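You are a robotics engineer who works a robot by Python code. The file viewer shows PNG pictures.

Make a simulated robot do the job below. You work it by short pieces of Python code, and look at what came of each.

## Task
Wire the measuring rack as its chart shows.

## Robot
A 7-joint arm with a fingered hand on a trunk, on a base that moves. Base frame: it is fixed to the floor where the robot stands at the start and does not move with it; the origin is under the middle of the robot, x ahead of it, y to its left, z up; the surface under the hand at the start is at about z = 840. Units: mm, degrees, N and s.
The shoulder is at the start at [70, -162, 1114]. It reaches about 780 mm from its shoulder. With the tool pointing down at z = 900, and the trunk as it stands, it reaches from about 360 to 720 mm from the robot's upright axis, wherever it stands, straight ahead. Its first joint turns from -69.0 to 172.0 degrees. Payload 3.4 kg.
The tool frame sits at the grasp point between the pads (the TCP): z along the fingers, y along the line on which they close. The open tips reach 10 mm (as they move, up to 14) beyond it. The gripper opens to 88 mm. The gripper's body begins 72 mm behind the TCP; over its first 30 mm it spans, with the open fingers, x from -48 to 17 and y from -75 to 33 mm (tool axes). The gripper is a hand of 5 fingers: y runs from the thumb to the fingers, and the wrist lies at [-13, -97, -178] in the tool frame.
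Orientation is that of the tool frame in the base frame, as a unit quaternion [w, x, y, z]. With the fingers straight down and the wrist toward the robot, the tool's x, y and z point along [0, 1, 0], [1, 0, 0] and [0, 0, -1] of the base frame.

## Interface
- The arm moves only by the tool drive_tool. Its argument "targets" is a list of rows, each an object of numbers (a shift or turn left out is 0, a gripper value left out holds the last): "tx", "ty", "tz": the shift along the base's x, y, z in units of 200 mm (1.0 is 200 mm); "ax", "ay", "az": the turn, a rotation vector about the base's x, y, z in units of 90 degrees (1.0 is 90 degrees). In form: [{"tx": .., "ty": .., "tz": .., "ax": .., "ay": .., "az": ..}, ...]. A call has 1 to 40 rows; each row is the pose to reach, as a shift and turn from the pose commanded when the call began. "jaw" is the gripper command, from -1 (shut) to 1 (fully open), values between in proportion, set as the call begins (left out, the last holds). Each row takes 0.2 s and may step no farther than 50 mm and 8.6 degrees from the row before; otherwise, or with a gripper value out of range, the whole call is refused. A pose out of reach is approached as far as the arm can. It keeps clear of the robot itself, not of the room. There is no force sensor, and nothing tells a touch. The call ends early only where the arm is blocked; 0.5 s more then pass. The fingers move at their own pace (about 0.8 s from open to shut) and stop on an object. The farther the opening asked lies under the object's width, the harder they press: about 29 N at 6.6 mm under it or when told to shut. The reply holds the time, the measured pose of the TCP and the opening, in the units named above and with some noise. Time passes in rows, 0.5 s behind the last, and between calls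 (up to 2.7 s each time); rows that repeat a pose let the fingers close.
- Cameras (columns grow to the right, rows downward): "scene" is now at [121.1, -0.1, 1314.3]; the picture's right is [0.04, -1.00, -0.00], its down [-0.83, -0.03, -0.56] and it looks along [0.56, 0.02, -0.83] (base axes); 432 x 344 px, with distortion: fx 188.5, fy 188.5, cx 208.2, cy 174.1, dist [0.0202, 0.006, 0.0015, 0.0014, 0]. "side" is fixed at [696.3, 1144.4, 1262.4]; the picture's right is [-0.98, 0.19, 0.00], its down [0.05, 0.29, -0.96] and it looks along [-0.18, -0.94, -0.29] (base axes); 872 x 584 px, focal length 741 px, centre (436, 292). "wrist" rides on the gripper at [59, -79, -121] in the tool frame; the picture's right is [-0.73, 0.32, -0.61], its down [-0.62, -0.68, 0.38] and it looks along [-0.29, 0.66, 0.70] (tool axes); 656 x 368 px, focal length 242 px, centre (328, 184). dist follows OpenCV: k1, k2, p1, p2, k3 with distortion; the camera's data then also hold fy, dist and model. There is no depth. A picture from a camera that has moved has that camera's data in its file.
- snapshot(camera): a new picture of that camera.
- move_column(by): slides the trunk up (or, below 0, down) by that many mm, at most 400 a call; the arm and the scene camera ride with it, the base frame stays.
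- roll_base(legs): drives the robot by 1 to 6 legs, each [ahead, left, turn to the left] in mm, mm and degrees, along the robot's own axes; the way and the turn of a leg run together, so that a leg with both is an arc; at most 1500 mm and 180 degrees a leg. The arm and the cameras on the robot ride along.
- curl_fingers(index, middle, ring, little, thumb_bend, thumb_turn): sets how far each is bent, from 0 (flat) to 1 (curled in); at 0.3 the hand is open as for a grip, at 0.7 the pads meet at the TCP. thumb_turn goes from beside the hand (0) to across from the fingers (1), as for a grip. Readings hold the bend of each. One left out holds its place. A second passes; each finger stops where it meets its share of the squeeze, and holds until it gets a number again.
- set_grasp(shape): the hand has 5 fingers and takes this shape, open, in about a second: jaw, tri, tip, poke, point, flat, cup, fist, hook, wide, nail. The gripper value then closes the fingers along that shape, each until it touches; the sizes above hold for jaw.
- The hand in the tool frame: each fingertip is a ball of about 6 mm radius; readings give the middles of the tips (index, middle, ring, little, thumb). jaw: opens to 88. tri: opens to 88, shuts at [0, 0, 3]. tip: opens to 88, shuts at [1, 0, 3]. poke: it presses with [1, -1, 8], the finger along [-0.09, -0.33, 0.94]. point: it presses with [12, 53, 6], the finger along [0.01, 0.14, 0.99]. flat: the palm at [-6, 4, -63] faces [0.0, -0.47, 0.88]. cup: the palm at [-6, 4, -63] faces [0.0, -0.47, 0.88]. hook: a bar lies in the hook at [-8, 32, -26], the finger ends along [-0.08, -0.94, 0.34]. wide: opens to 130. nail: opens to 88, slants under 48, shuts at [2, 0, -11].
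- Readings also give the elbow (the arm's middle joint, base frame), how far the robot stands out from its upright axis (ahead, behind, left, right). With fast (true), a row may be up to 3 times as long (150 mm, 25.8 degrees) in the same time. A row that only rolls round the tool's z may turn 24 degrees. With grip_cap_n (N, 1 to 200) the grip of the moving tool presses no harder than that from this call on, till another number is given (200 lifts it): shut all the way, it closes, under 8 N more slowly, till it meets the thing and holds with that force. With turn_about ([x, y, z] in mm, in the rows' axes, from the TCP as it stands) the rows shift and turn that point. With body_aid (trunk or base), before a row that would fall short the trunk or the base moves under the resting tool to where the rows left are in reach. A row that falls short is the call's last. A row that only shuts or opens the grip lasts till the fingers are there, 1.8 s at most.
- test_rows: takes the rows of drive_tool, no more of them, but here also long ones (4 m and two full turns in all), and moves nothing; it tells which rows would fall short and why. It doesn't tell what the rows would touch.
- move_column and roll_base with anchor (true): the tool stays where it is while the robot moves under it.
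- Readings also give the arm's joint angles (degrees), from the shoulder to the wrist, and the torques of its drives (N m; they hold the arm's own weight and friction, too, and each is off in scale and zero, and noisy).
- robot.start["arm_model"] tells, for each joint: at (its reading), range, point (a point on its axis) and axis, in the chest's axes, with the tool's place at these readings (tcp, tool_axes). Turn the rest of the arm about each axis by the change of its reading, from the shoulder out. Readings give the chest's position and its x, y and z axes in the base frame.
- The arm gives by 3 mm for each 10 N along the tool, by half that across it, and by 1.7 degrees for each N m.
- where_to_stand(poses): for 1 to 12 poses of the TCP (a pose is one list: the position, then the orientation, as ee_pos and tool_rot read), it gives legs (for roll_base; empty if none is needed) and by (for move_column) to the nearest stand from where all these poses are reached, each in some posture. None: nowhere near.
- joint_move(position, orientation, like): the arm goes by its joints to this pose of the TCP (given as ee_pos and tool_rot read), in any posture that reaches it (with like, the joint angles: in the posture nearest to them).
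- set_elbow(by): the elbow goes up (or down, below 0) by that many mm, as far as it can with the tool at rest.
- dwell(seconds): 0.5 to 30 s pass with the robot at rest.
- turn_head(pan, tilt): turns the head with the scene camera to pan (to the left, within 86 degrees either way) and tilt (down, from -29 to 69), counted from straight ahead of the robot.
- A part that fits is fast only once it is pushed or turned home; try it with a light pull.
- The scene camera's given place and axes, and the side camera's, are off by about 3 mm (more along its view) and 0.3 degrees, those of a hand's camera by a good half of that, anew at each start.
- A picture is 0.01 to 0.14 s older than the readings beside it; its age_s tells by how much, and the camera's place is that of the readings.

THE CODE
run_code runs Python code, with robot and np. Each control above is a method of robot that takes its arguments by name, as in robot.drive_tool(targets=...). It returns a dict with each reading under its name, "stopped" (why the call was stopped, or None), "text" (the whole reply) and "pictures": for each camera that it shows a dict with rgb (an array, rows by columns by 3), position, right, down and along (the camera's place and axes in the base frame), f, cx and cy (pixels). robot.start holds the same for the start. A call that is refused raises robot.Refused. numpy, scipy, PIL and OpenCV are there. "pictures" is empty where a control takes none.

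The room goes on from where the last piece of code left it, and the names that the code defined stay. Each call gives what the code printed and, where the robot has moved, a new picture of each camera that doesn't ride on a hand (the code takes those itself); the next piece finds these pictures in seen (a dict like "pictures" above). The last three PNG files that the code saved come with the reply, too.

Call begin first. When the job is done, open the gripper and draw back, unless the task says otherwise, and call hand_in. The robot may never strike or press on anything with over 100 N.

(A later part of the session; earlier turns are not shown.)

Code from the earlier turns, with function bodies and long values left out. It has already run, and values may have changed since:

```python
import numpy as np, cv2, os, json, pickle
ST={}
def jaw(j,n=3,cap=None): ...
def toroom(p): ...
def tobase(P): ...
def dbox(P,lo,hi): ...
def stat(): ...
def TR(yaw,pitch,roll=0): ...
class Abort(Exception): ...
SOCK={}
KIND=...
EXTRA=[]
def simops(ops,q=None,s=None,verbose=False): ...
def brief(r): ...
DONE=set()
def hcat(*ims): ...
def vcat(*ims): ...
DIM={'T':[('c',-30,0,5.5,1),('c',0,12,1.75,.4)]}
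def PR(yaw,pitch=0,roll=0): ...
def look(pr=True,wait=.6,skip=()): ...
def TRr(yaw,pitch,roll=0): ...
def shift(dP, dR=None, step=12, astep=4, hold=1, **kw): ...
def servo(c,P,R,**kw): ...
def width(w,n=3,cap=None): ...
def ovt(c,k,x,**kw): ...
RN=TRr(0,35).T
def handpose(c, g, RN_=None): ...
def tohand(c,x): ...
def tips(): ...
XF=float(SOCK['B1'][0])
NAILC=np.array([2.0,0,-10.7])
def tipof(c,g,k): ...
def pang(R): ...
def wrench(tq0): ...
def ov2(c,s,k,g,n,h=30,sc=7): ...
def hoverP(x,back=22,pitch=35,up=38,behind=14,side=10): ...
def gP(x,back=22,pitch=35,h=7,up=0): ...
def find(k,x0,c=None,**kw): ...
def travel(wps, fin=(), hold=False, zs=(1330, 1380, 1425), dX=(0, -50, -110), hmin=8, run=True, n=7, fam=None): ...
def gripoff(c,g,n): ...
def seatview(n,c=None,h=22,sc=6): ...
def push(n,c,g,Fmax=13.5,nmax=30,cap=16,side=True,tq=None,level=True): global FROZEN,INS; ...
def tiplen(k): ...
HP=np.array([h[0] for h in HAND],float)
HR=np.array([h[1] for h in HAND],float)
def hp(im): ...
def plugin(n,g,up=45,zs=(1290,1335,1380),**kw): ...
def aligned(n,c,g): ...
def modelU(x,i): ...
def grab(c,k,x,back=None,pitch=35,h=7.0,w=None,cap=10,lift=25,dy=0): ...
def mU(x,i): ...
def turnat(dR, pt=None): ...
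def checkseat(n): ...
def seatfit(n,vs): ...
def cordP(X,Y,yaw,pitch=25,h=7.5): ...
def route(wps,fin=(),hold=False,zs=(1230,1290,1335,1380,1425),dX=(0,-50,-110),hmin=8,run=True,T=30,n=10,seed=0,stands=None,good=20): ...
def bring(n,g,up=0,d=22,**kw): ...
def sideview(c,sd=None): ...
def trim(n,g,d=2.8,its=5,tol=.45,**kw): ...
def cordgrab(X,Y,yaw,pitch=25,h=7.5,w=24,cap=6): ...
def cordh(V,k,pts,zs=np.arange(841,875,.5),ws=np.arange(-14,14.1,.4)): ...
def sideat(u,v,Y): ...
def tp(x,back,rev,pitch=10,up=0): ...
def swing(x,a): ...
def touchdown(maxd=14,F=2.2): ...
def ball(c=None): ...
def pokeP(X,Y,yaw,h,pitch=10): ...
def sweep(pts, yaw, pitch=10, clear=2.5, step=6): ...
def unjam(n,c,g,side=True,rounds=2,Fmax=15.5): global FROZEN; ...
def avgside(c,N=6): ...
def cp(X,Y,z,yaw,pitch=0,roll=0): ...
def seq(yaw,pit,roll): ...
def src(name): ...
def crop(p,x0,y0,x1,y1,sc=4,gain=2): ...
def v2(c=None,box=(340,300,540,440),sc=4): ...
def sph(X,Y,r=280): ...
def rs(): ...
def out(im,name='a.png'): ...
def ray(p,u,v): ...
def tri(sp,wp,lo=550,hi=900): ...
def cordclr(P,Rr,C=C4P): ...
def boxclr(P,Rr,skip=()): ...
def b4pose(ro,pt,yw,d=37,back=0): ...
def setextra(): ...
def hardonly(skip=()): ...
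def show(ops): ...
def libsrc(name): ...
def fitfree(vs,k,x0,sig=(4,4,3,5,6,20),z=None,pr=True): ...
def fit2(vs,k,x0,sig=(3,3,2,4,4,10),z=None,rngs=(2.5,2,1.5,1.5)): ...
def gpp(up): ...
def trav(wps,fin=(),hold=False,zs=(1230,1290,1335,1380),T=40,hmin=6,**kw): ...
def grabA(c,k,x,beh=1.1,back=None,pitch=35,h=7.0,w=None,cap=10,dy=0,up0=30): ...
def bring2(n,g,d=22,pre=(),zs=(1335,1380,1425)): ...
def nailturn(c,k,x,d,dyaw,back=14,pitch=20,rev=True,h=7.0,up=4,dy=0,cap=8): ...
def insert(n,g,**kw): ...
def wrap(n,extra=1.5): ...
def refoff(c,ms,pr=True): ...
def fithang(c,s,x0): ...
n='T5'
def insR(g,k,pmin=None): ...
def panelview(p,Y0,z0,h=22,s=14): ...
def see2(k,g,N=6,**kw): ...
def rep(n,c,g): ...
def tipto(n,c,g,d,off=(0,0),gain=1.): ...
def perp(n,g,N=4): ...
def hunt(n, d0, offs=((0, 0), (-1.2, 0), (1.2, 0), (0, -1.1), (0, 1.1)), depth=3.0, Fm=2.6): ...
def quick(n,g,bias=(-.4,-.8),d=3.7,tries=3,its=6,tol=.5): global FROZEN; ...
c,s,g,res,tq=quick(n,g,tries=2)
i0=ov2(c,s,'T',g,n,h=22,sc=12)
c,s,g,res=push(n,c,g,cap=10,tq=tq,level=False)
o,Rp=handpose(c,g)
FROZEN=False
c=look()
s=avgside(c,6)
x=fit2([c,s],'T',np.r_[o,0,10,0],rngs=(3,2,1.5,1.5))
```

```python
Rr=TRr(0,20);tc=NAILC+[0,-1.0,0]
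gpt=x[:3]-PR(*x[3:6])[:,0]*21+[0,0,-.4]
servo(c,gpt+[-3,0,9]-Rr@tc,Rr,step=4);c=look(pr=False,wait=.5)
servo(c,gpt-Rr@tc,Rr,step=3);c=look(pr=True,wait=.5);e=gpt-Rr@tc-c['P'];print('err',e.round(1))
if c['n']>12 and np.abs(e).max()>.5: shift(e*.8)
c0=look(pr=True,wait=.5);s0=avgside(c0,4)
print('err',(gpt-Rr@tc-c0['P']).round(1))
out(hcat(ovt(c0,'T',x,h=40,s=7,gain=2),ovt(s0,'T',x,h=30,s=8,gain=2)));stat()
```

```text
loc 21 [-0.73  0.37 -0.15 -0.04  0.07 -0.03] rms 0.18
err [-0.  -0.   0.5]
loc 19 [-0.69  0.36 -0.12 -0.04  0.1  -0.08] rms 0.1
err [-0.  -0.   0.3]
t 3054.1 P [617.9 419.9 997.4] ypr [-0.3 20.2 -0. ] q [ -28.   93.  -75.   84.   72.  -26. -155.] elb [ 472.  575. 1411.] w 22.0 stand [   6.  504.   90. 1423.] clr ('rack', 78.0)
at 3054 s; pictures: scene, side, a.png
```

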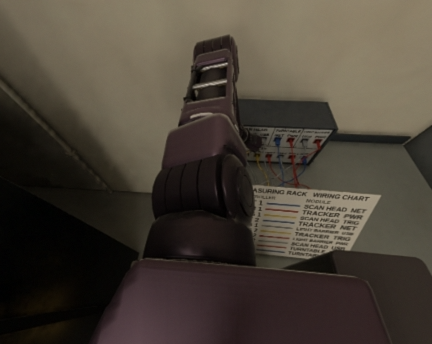

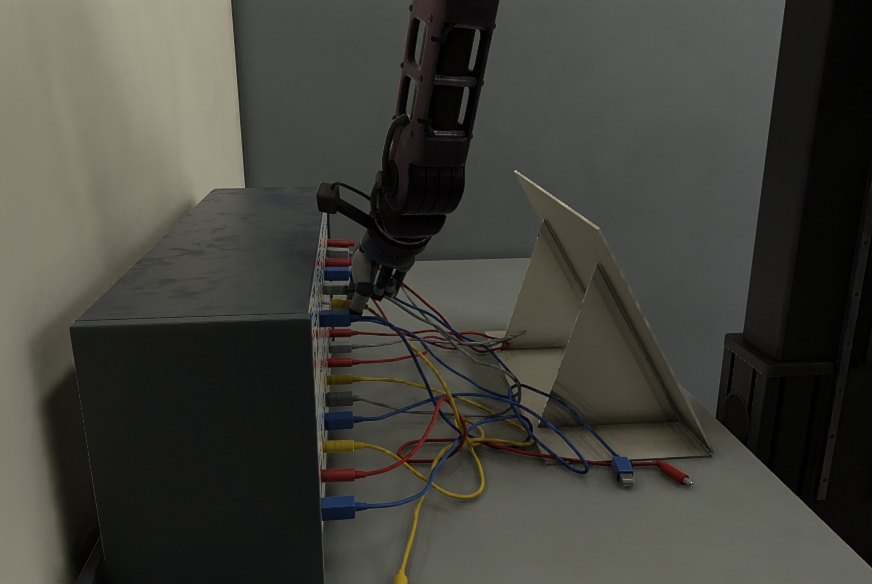

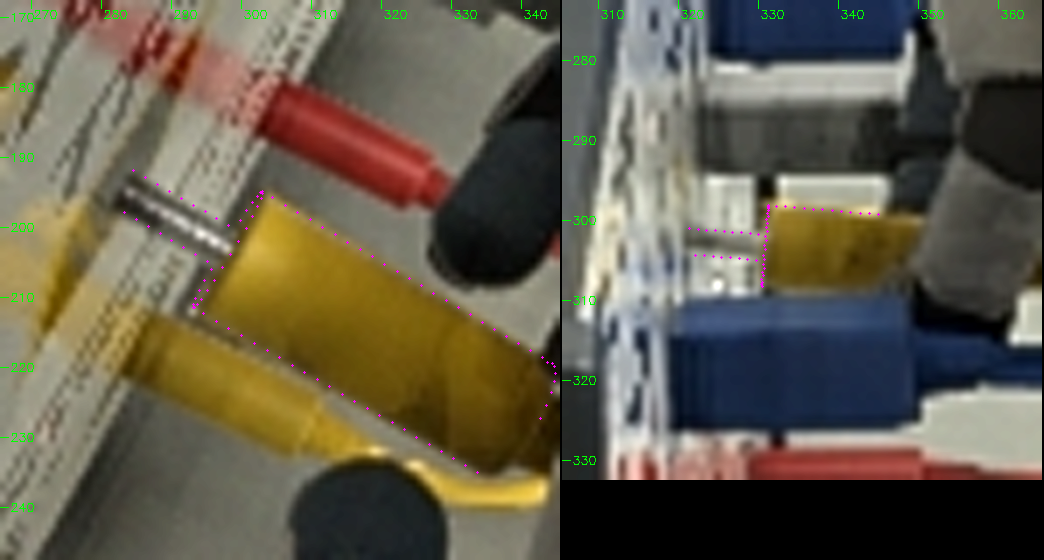

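```python
FROZEN=True
try:
    jaw(-1,6,cap=5);print(tips());jaw(-1,2,cap=10);print(tips())
    c1=look(pr=False,wait=.5);g=tohand(c1,x)
    c,s,g=see2('T',g,N=3,rngs=(3,2,1.5,1.5));rep(n,c,g);tq=np.array(ST['joint torques'])
    off=gripoff(c,g,n);print('gripoff',off.round(1))
    shift([.8,0,2]);shift([.8,0,1.8]);c,s,g=see2('T',g,N=3,rngs=(3,2,1.5,1.5));rep(n,c,g);print('gripoff',gripoff(c,g,n).round(1),wrench(tq).round(1),tips())
finally: FROZEN=False
out(ov2(c,s,'T',g,n,h=30,sc=9))
```

```text
(7.8, [3.2, 8.3, -10.9], [2.0, -12.2, -11.5])
(6.0, [3.2, 7.1, -12.0], [2.0, -12.2, -11.5])
T5 tip [ 1.59 -0.59 -0.95] ang [0.7 5.7 2.3] g [22.7 -1.2 -7.1  1.1 20.8  2.1] loc 0 [-0.69  0.36 -0.12 -0.04  0.1  -0.08]
gripoff [-1.  -4.3]
T5 tip [2.25 1.25 1.57] ang [0.5 1.3 2.3] g [23.8 -2.1 -6.1  1.  16.3  2.1] loc 0 [-0.69  0.36 -0.12 -0.04  0.1  -0.08]
gripoff [1.  0.8] [1.2 0.5 0.7] (6.1, [2.9, 6.6, -9.8], [2.0, -12.2, -11.5])
at 3060 s; pictures: scene, side, a.png
```

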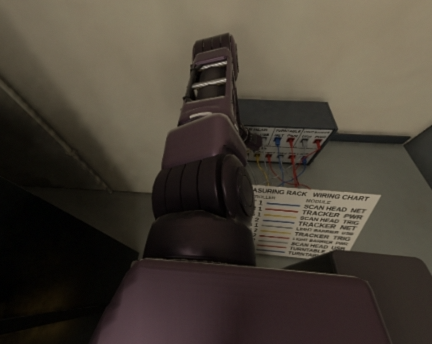

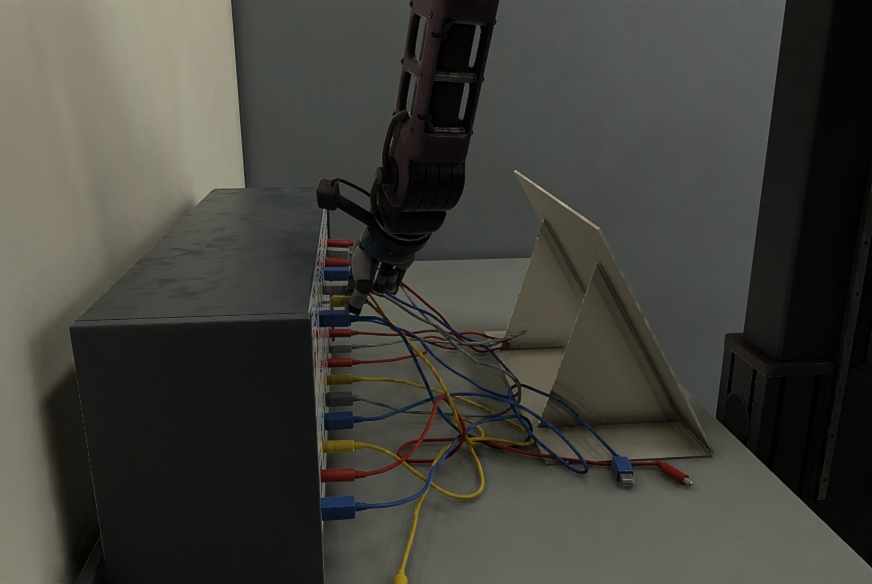

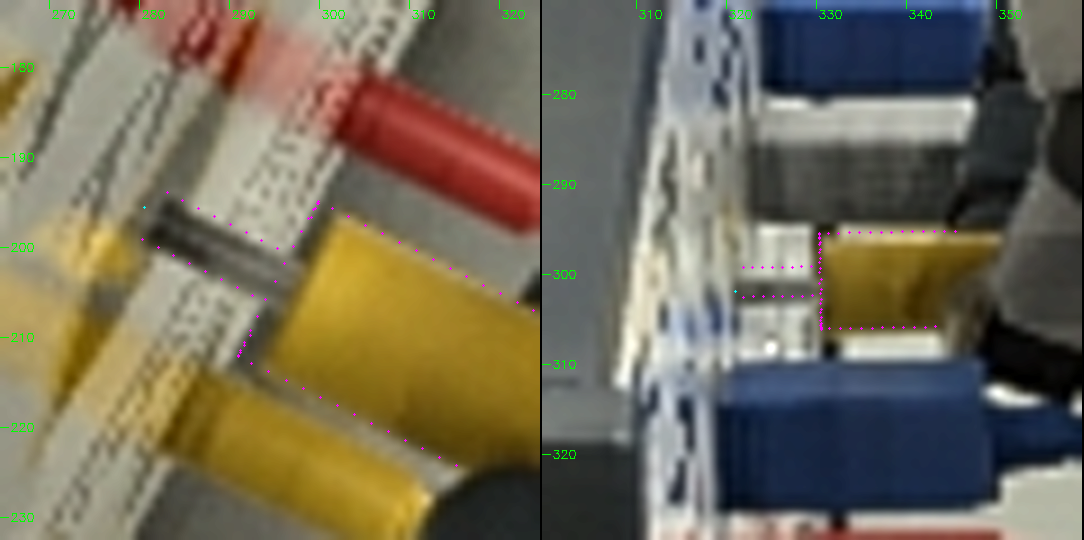

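```python
FROZEN=True
g[0]-=1.3
c,s,g=see2('T',g,N=3,rngs=(1.5,1.5));rep(n,c,g)
c,s,g,res=push(n,c,g,cap=14,tq=tq,level=False)
if res=='force': c,s,g,res=unjam(n,c,g)
print(res,tips());stat();out(ov2(c,s,'T',g,n,h=26,sc=10))
```

```text
T5 tip [0.88 0.52 0.11] ang [1.2 1.8 2.6] g [22.1 -1.2 -5.2  1.8 16.8  2.1] loc 0 [-0.69  0.36 -0.12 -0.04  0.1  -0.08]
0.9(1,0,0) 2.8(3,0,1) 5.2(5,1,-1) 5.8(7,2,2) 5.9(4,-0,4) 5.2(5,-1,0) 5.3(5,-1,1) 4.8(6,-1,2) 6.8(7,0,4) 7.0(8,-0,3)
push: lost F [ 7.6 -0.3  3. ] ang [ 0.5 -0.2  2.5] g [ 21.3  -2.6 -13.    0.5  14.7   2.1] gap 7.9 fingers -22.9
lost (0.1, [4.4, 2.9, -10.1], [1.5, -8.3, -12.3])
t 3071.9 P [626.6 419.5 997.3] ypr [-0.  20.4  0.4] q [ -28.   92.  -75.   81.   76.  -26. -159.] elb [ 473.  573. 1404.] w 0.1 stand [   2.  504.   90. 1422.] clr ('rack', 72.2)
at 3072 s; pictures: scene, side, a.png
```

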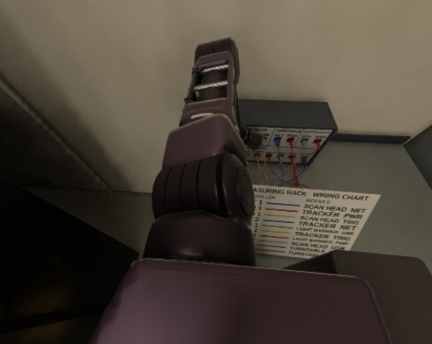

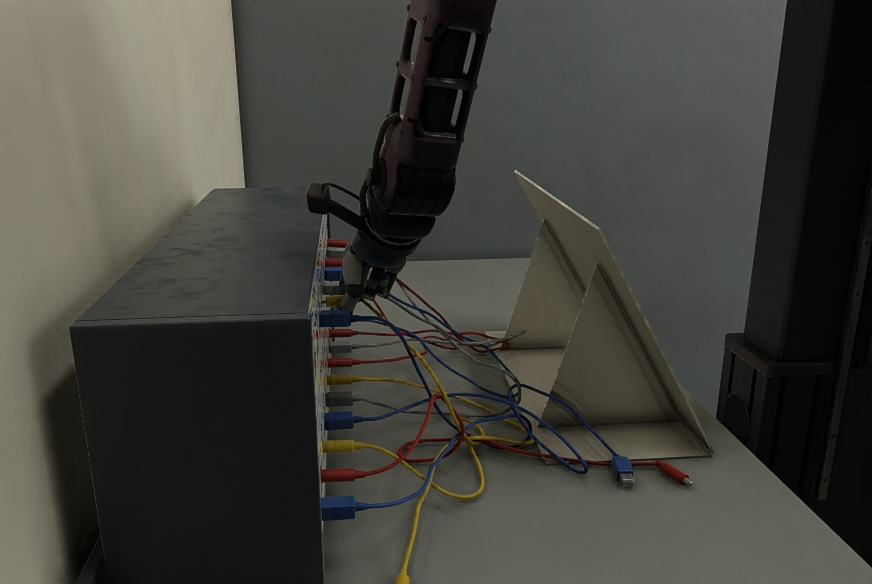

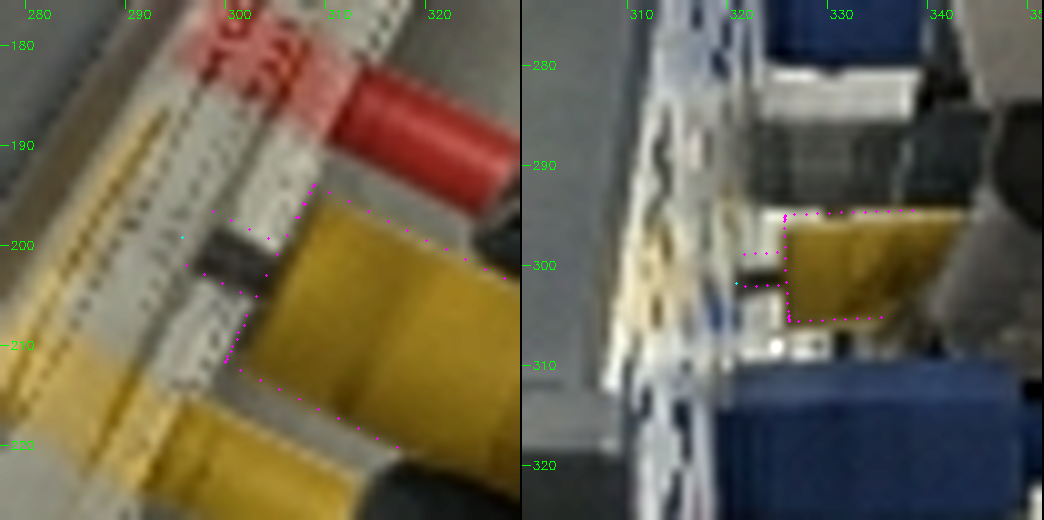

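```python
width(22,5,cap=200);shift([-1,0,6],step=3);shift([-14,0,6],step=4)
c=look();s=avgside(c,6)
x=fit2([c,s],'T',np.r_[SOCK[n]-[6,0,0],0,2,0],rngs=(3,2,1.5,1.5));print((x[:3]-SOCK[n]).round(1),x[3:].round(1),tips())
i0=hcat(ovt(c,'T',x,h=30,s=8,gain=2),ovt(s,'T',x,h=30,s=8,gain=2))
out(i0);stat()
```

```text
loc 18 [ 0.6   0.54 -0.46 -0.02  0.02 -0.01] rms 0.15
fit n [75, 61] med 0.13
[-5.   0.3 -0.5] [-0.9  2.6  1.5] (22.9, [1.8, 16.7, -10.1], [1.8, -17.8, -11.1])
t 3076.7 P [ 615.1  420.1 1010.8] ypr [ 0.1 20.4  0.1] q [ -29.   95.  -76.   87.   70.  -25. -151.] elb [ 473.  580. 1422.] w 22.9 stand [   5.  504.   90. 1422.] clr ('rack', 87.9)
at 3077 s; pictures: scene, side, a.png
```

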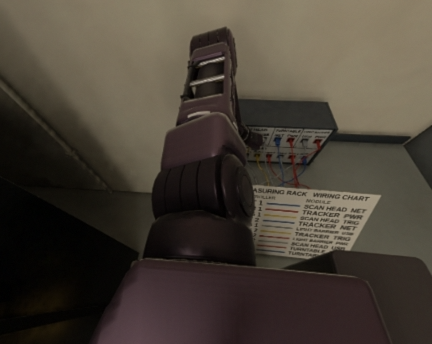

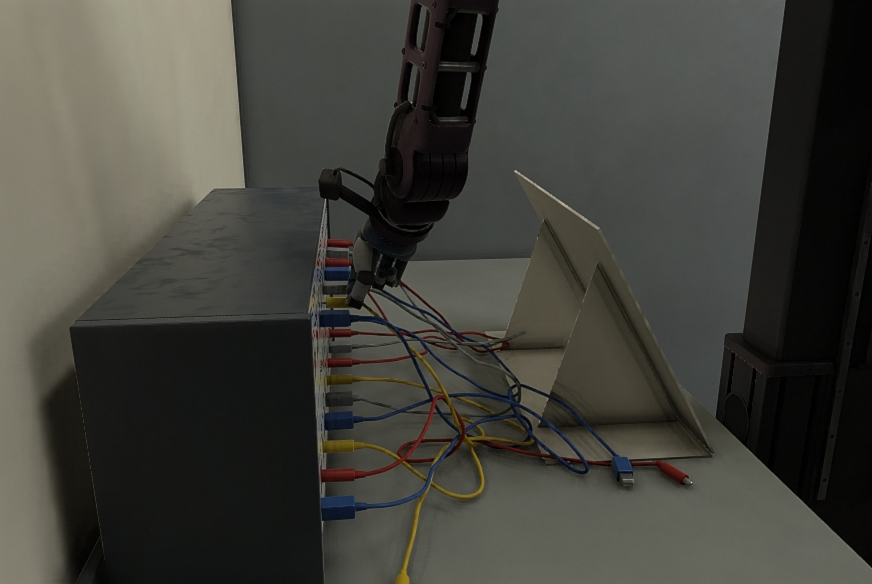

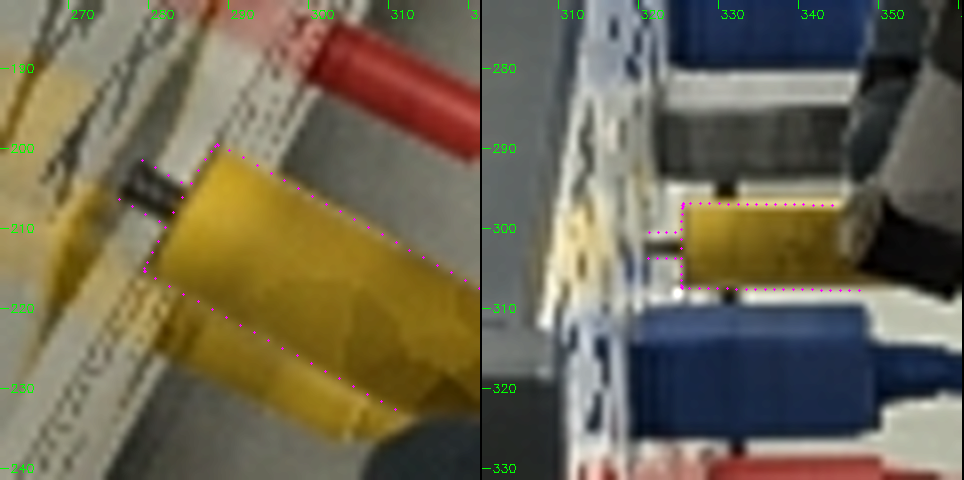

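```python
def axoff(g):
    d=RN@PR(*g[3:6])[:,0];T=ST['fingertips'];m=(np.array(T[0])+np.array(T[4]))/2
    p=g[:3]+d*((m-g[:3])@d);return round(float((p-m)[2]),1)      # >0: plug axis below the tips
def spush(n,c,g,tq0,Fmax=13.5,nmax=14,step=1.5,cap=None):
    global FROZEN,INS
    k=KIND[n];L=tiplen(k);INS=dict(tq0=tq0,n=n);H=[];res='steps';FROZEN=True;s=None
    try:
        for it in range(nmax):
            shift([step,0,0]);F=wrench(tq0);g1=g.copy();c,s,g=see2(k,g,N=2,sp=1.3,spit=3,sy=.8,syaw=2,rngs=(3,2,1.5))
            if np.linalg.norm(g[:3]-g1[:3])>4: g=g1
            t=tipof(c,g,k)-SOCK[n];w=tips()[0];H.append('%.1f(%.0f,%.0f,%.0f w%.1f o%.1f)'%(t[0],*F,w,axoff(g)))
            if w<3: res='lost';break
            if t[0]>L-.8 and F[0]>9: res='home';break
            if F[0]>Fmax: res='force';break
            if (c['P']+c['R']@NAILC)[0]-XF>-9.5: res='fingers';break
    finally: FROZEN=False
    print(' '.join(H));print(res);return c,s,g,res
Rr=TRr(0,20.5);tc=NAILC+[0,-1.0,0]
gpt=x[:3]-PR(*x[3:6])[:,0]*22+[0,0,.5]
FROZEN=True
try:
    servo(c,gpt-Rr@tc,Rr,step=3)
    E=[gpt-Rr@tc-look(pr=False,wait=.5)['P'] for i in range(3)];e=np.mean(E,0);print(np.round(E,1))
    if np.abs(e).max()>.5: shift(e*.8)
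    jaw(-1,6,cap=5);print(tips());jaw(-1,2,cap=10);print(tips())
    c1=look(pr=False,wait=.5);g=tohand(c1,x)
    c,s,g=see2('T',g,N=3,rngs=(2,1.5,1.5));rep(n,c,g);tq=np.array(ST['joint torques']);print('axoff',axoff(g))
finally: FROZEN=False
c,s,g,res=spush(n,c,g,tq)
out(ov2(c,s,'T',g,n,h=26,sc=10));stat()
```

```text
[[ 1.2 -1.   0.6]
 [ 1.2 -1.   0.6]
 [ 1.2 -1.   0.6]]
(7.4, [3.3, 7.7, -10.3], [1.5, -13.3, -11.4])
(7.0, [3.5, 7.0, -10.8], [2.0, -12.2, -12.3])
T5 tip [7.82 1.13 0.83] ang [0.3 2.9 1.8] g [22.7 -1.5 -4.2  0.4 17.6  1.5] loc 0 [ 0.6   0.54 -0.46 -0.02  0.02 -0.01]
axoff 1.0
7.8(2,-0,-1 w6.6 o0.8) 7.9(3,1,2 w6.6 o-1.3) 8.0(7,-1,-2 w6.7 o-1.7) 7.4(9,-1,-2 w6.3 o-0.8) 7.7(10,-1,-2 w6.3 o-0.7) 10.3(7,0,1 w6.3 o-0.8) 8.4(9,-1,-1 w6.3 o-2.1) 7.8(9,-1,-0 w6.3 o-1.2) 8.2(7,0,3 w6.5 o-2.5) 7.6(10,-2,-1 w6.5 o-2.4) 7.9(9,-0,1 w6.5 o-1.6) 7.7(9,-1,1 w6.5 o-1.8) 8.3(9,-0,1 w6.5 o-3.0) 11.3(10,-0,0 w6.3 o-3.0)
fingers
t 3099.2 P [ 639.2  420.3 1002.3] ypr [-0.2 20.3  0.3] q [ -28.   92.  -75.   78.   82.  -25. -165.] elb [ 472.  577. 1405.] w 6.3 stand [   4.  504.   90. 1423.] clr ('rack', 65.0)
at 3099 s; pictures: scene, side, a.png
```

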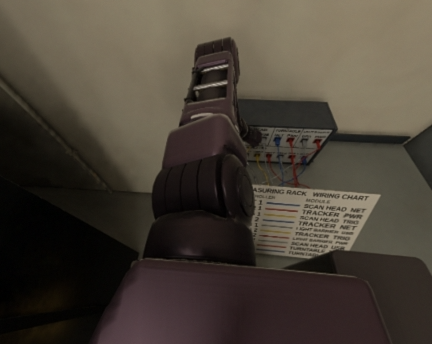

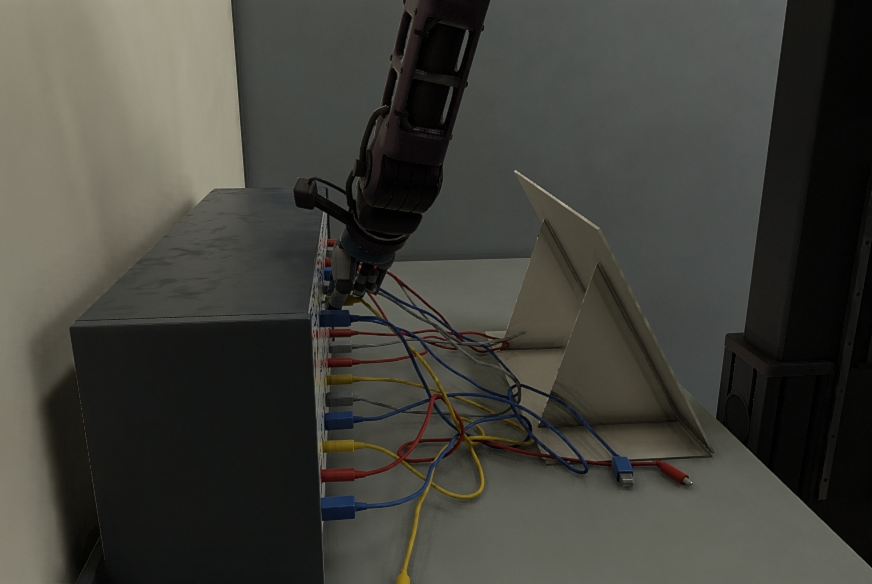

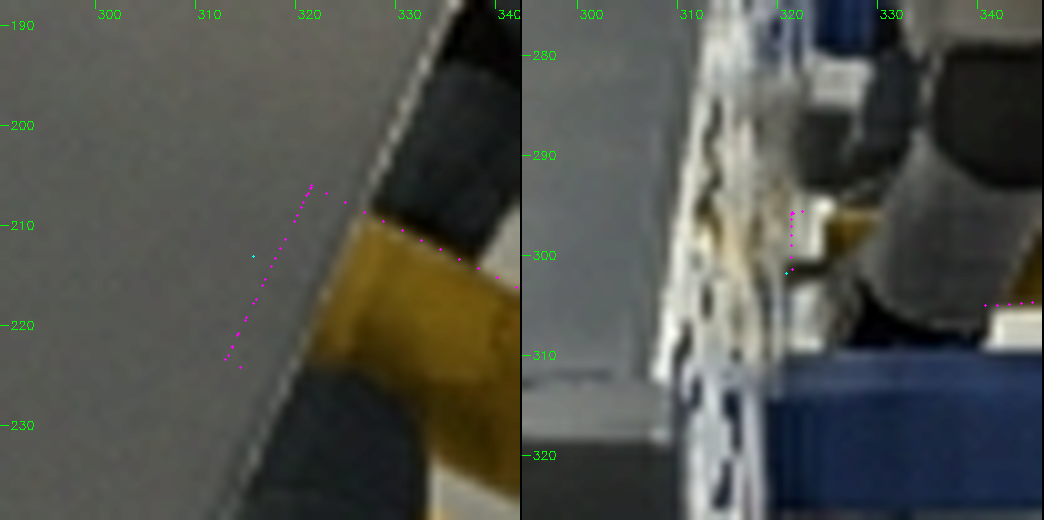

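```python
FROZEN=True
try:
    shift([-4,0,0],step=2);width(20,5,cap=200);shift([-13,0,0],step=4)
    c=look(pr=False,wait=.5);s=avgside(c,4)
    print('nail',(c['P']+c['R']@tc-SOCK[n]).round(1))
    x=fit2([c,s],'T',np.r_[SOCK[n]-[5,0,0],0,2,0],rngs=(3,2,1.5,1.5));print((x[:3]-SOCK[n]).round(1),x[3:].round(1),tips())
    gpt=x[:3]-PR(*x[3:6])[:,0]*24+[0,0,.6];e=gpt-(c['P']+c['R']@tc);print('e',e.round(1))
    shift(e)
    jaw(-1,6,cap=5);print(tips());jaw(-1,2,cap=10);print(tips());jaw(-1,2,cap=17);print(tips())
    c1=look(pr=False,wait=.5);g=tohand(c1,x)
    c,s,g=see2('T',g,N=3,rngs=(2,1.5,1.5));rep(n,c,g);tq=np.array(ST['joint torques']);print('axoff',axoff(g))
finally: FROZEN=False
c,s,g,res=spush(n,c,g,tq,Fmax=16,nmax=10)
out(ov2(c,s,'T',g,n,h=26,sc=10));stat()
```

```text
nail [-22.6  -0.4  -1.5]
fit n [76, 40] med 0.1
[-4.7  0.9 -0.5] [-0.5  2.2  1.1] (20.6, [2.0, 16.3, -11.0], [2.2, -17.7, -10.8])
e [-6.   1.5  0.7]
(8.0, [3.2, 9.5, -11.3], [1.9, -11.7, -11.9])
(6.1, [5.4, 7.2, -10.1], [2.2, -11.6, -11.5])
(6.1, [3.5, 6.6, -11.4], [2.6, -10.6, -12.2])
T5 tip [8.04 1.42 0.97] ang [0.3 4.7 1.3] g [25.1 -0.9 -2.2  0.4 19.4  1.1] loc 0 [ 0.6   0.54 -0.46 -0.02  0.02 -0.01]
axoff 3.2
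7.9(2,-0,-1 w6.0 o3.0) 8.2(5,-0,-1 w6.1 o1.4) 9.0(7,1,-0 w6.1 o3.1) 9.0(9,-0,-1 w6.0 o3.2) 8.4(12,-0,-1 w6.1 o1.5) 11.1(9,1,2 w6.1 o3.7) 12.9(10,-0,-0 w6.1 o2.1)
home
t 3115.4 P [ 625.8  420.9 1003.4] ypr [-0.1 20.3  0.4] q [ -29.   93.  -75.   82.   76.  -25. -159.] elb [ 477.  578. 1412.] w 6.1 stand [   2.  504.   90. 1422.] clr ('rack', 75.6)
at 3115 s; pictures: scene, side, a.png
```

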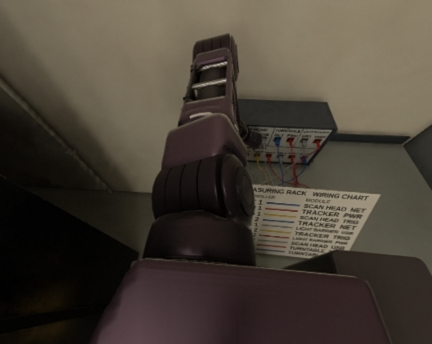

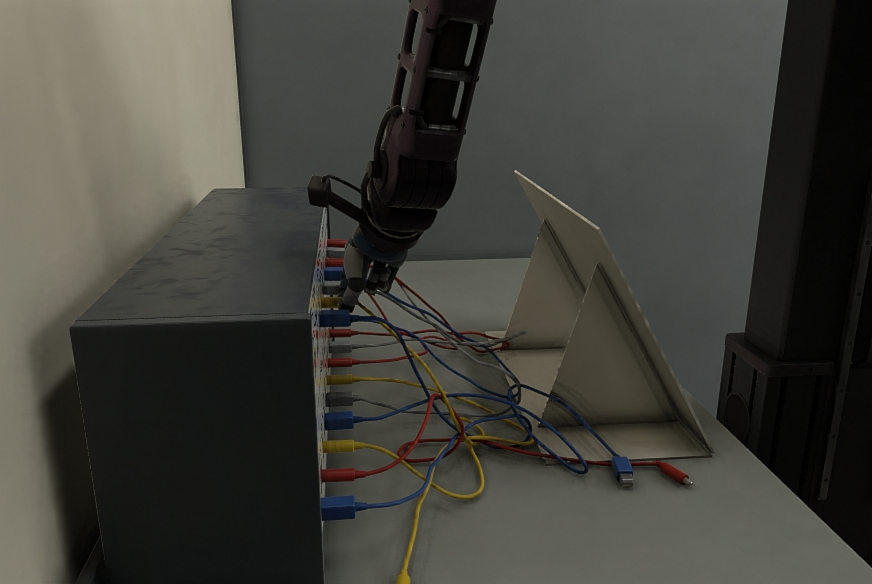

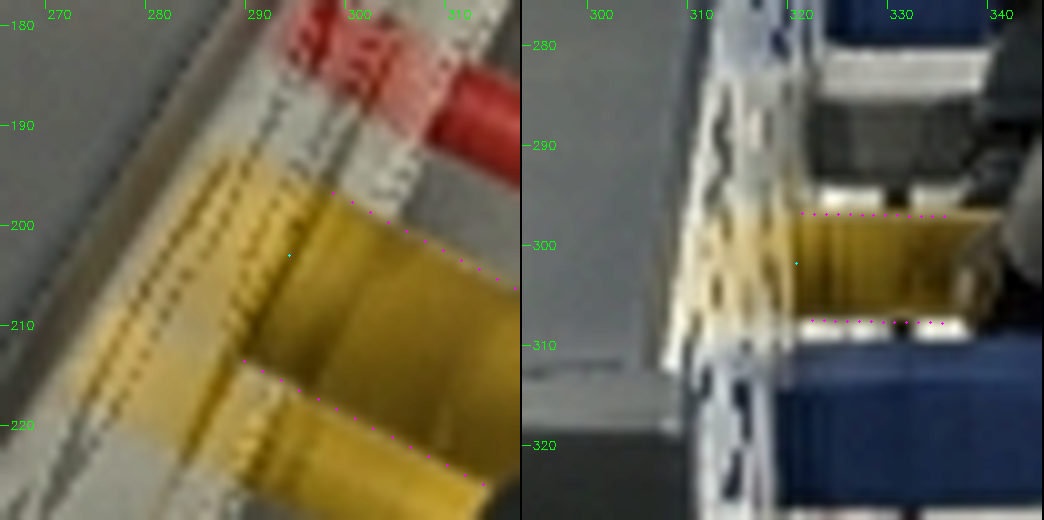

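```python
def finish(n,extra=1.5,pull=2.2,w=None):
    global FROZEN
    k=KIND[n];tq0=INS['tq0'];ims=[];FROZEN=True
    try:
        if extra: shift([extra,0,0],step=2)
        f1=wrench(tq0)[0];ims.append(seatview(n))
        shift([-max(2,f1/2.2),0,0],step=2)
        for i in range(9):
            f=wrench(tq0)[0]
            if f<-pull: break
            shift([-1.2 if f>1.5 else -.7,0,0])
        ims.append(seatview(n));print('pressed',round(f1,1),'pulled',round(f,1),'after',i)
        shift([min(2.5,max(0,-f/2))+.5,0,0]);width(w or 2*DIM[k][0][3]+8,5);shift([-3,0,22],step=5);DONE.add(n);setextra()
    finally: FROZEN=False
    return hcat(*ims)
c,s=wrap(n,extra=2)
```

```text
pressed 13.7 pulled -3.0 after 4
T5 seated [ 0.   0.1  0.  -2.5  2.2  0. ]
t 3127.4 P [ 576.2  375.  1056.1] ypr [28.1 30.1  0.1] q [-27.  94. -99. 107.  -9. -54. -87.] elb [ 475.  568. 1417.] w 20.2 stand [   5.  504.   90. 1423.] clr ('chart', 75.5)
T5 side [ 0.3  0.  -0.1 -0.1  1.5 -0. ] both [ 0.   0.3  0.3 -2.1  2.6 -0. ]
at 3128 s; pictures: scene, side, a.png
```

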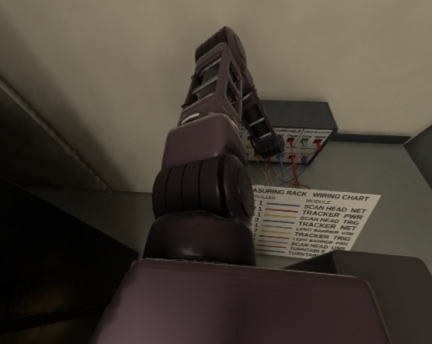

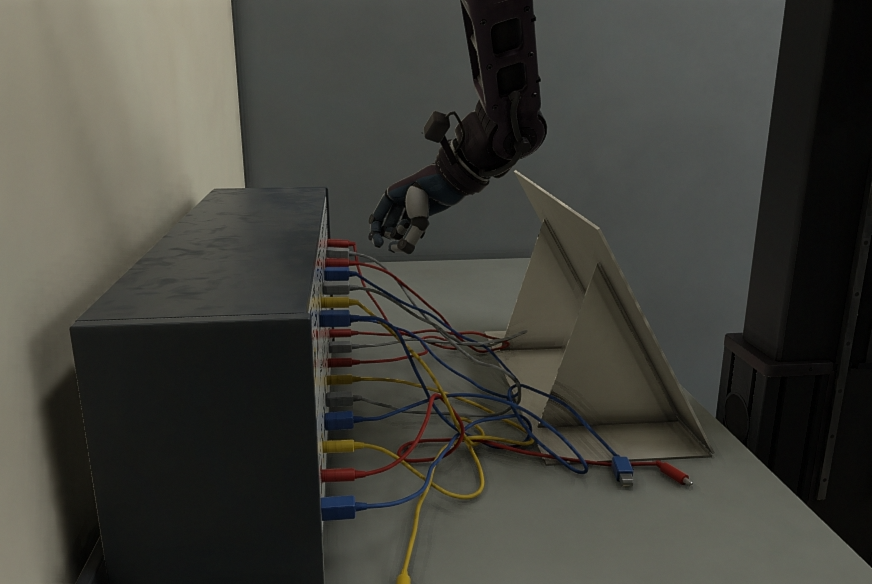

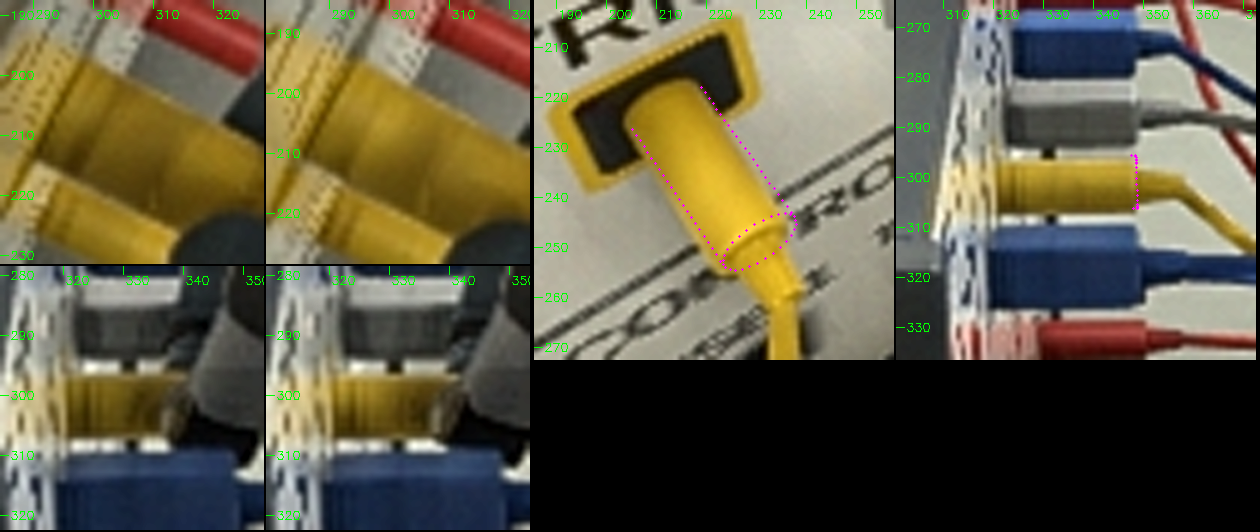

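```python
ops=trav([(np.array([530,430,1100.]),TR(20,28)),(np.array([490,600,1080.]),TR(35,22)),(np.array([470,660,990.]),TR(60,20))],zs=(1335,1380,1425))
stat();c=look();s=avgside(c,6)
c,xb=find('T',[577,705,85],c)
out(vcat(crop(c,0,0,656,368,2.2,1.5),crop(s,310,350,710,584,3.6,1.5)))
```

```text
travel A [-105.  630.   90. 1423.] mm 30 30 arm 77 77 hand 55 ex 0 q [ -31.   93.  -71.  102.   -6.  -51. -132.]
t 3136.4 P [471.1 661.9 993.5] ypr [60.3 20.1  0.1] q [ -35.   94.  -68.  103.   -6.  -52. -132.] elb [ 362.  707. 1411.] w 20.2 stand [-106.  629.   90. 1424.] clr ('chart', 115.0)
loc 104 [-0.64 -0.42  0.55 -0.02  0.01 -0.04] rms 0.08
found [580.9 697.4 844.9  83.    0.    0. ] score 0.76
at 3137 s; pictures: scene, side, a.png
```

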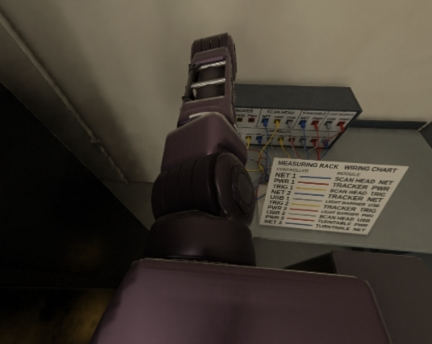

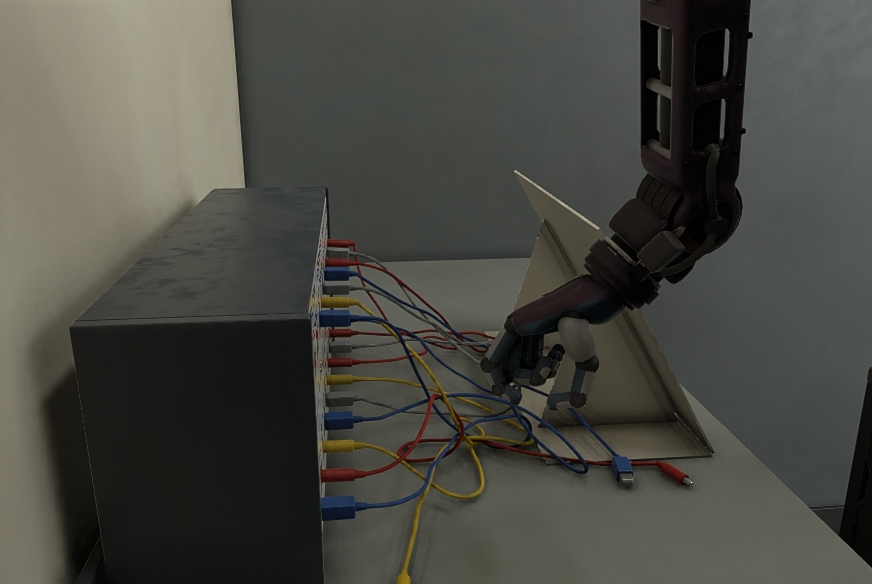

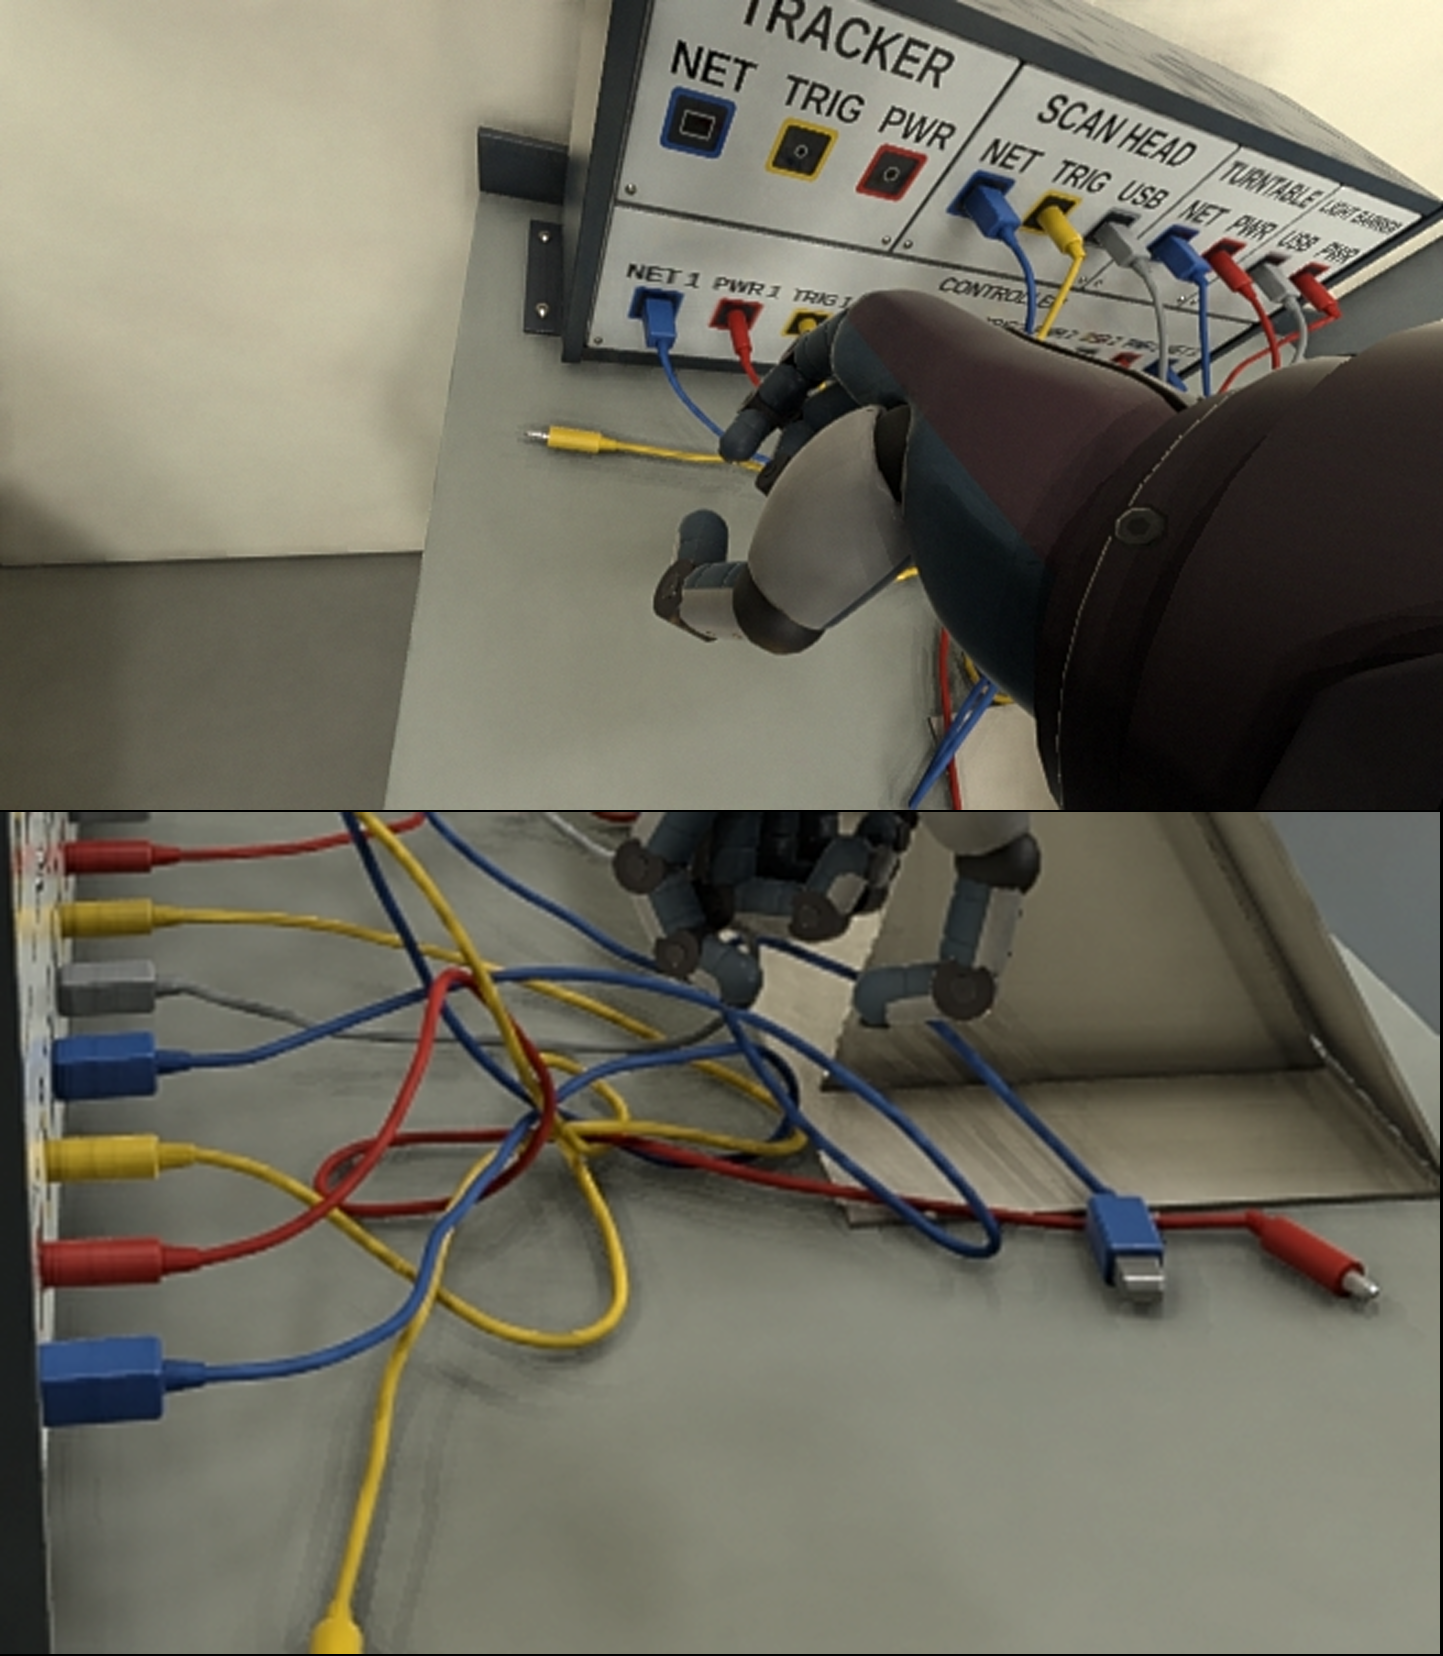

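```python
x0=xb[[0,1,3]];n='T2'
for pt in (18,22,28,35):
    P,R=hoverP(x0,22,pitch=pt,behind=6,side=-6)
    try:
        ops=travel([(P+[-30,10,50],R),(P,R)],[gP(x0,22,pt)],zs=(1230,1290,1335,1380),run=False,hmin=3)
        r=simops(ops+[('go',gP(x0,22,pt))]);print(pt,brief(r),[o[:1] if o[0]=='go' else o for o in ops])
    except Abort as e: print(pt,e)
out(ovt(c,'T',xb,h=30,s=8,gain=2))
```

```text
travel A [ -55.  647.   90. 1335.] mm 16 34 arm 103 116 hand 3 ex 0 q [ -32.   76.  -68.   67.  -38.  -36. -128.]
18 {'ok': True, 'mm': 16, 'arm': 103, 'hand': -10, 'leg': 52, 'q': array([ -32.,   77.,  -67.,   67.,  -38.,  -35., -129.]), 'me': 34, 's': array([ -55.,  647.,   90., 1335.])} [('acol', 1335), ('base', np.float64(-106.13787108731677), 647), ('anchor', -55, 647), ('go',)]
travel A [ -45.  612.   90. 1380.] mm 16 39 arm 84 90 hand 3 ex 17 q [ -26.   67.  -62.   56.  -40.  -32. -133.]
22 {'ok': True, 'mm': 16, 'arm': 84, 'hand': -8, 'leg': 51, 'q': array([ -26.,   67.,  -62.,   56.,  -40.,  -32., -134.]), 'me': 38, 's': array([ -45.,  612.,   90., 1380.])} [('acol', 1380), ('base', np.float64(-106.13787108731677), 612), ('anchor', -45, 612), ('go',)]
28 no travel
35 no travel
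at 3137 s; pictures: a.png
```

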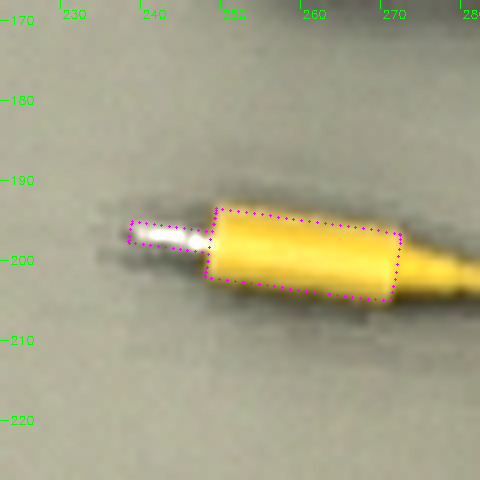

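```python
def hclr(P,R):
    H=toroom(HP@R.T+tobase(np.array(P,float)));b=[(round(float((dbox(H,lo,hi)-HR).min()),1),i) for i,(lo,hi) in enumerate(EXTRA)];b.sort();i=b[0][1]
    return b[0][0],EXTRA[i][0].round(0).tolist()
for back in (8,14,22):
    for pt in (0,10,20):
        print(back,pt,[(dy,hclr(*gP(x0+[0,0,dy],back,pt))[0]) for dy in (-25,-12,0,12)],hclr(*gP(x0,back,pt))[1])
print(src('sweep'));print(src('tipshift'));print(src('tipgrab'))
```

```text
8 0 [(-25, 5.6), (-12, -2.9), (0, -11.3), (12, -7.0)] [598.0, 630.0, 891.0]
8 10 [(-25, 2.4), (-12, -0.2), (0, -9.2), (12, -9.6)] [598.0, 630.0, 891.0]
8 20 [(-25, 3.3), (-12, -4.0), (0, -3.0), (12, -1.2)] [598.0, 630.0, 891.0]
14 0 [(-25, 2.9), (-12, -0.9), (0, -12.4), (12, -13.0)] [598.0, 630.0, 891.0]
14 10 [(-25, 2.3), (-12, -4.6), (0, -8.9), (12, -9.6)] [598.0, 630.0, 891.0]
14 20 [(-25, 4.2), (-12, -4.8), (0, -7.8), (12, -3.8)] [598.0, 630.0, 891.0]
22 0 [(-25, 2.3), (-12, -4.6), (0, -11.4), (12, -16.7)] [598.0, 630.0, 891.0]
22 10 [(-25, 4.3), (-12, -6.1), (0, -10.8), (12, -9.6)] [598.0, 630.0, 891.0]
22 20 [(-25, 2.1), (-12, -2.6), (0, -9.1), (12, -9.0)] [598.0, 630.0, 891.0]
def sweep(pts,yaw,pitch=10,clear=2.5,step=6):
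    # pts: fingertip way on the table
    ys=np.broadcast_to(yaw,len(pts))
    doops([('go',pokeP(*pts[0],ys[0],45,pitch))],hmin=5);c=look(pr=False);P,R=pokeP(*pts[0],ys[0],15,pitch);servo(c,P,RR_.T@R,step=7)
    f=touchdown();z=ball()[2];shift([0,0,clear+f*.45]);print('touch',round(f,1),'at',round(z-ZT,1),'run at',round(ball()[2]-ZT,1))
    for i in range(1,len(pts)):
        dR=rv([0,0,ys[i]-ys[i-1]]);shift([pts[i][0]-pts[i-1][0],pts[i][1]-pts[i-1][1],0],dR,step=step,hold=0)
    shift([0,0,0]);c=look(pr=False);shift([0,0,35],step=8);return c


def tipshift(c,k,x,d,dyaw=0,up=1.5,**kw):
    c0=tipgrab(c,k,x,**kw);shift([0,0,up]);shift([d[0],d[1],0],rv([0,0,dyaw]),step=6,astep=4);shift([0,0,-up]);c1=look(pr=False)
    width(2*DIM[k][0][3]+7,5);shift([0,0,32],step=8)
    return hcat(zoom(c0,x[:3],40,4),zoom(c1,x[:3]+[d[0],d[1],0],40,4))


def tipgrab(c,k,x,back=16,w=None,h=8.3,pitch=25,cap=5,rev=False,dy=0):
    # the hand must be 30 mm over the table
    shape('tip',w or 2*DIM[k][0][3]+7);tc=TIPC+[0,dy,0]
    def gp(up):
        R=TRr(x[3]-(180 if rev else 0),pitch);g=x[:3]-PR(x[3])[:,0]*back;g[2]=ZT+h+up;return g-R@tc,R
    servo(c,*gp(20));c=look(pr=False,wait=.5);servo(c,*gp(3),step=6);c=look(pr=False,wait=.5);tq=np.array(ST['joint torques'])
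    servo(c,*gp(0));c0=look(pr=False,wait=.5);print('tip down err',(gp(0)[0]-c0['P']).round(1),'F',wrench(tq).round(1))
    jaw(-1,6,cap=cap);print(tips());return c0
at 3137 s; pictures: none, as the robot has not moved
```

```python
pp=xb[:2]-PR(xb[3])[:2,0]*15;xo=np.r_[pp,xb[3]-32]
print(hclr(*gP(xo,0,20)),hclr(*gP(xo,0,20,up=30)))
P,R=gP(xo,0,20,up=38)
ops=trav([(P+[-40,5,50],R),(P+[-15,0,0],R)],[gP(xo,0,20)],zs=(1290,1335,1380),hmin=5)
stat();c,xb=find('T',xb[[0,1,3]])
out(hcat(crop(c,0,0,656,368,1.5,1.6),ovt(c,'T',xb,h=45,s=6,gain=2)))
```

```text
(-1.3, [598.0, 630.0, 891.0]) (5.2, [598.0, 630.0, 891.0])
travel A [ -65.  688.   90. 1335.] mm 18 31 arm 115 113 hand 12 ex 32 q [ -31.   77.  -65.   70.    3.  -31. -141.]
t 3143.4 P [567.2 683.4 873.2] ypr [50.6 19.8  0. ] q [ -33.   86.  -68.   84.    1.  -37. -133.] elb [ 400.  739. 1292.] w 20.2 stand [ -63.  686.   90. 1336.] clr ('table', 150.9)
found [580.4 697.1 844.9  84.   -0.    0. ] score 0.82
at 3144 s; pictures: scene, side, a.png
```

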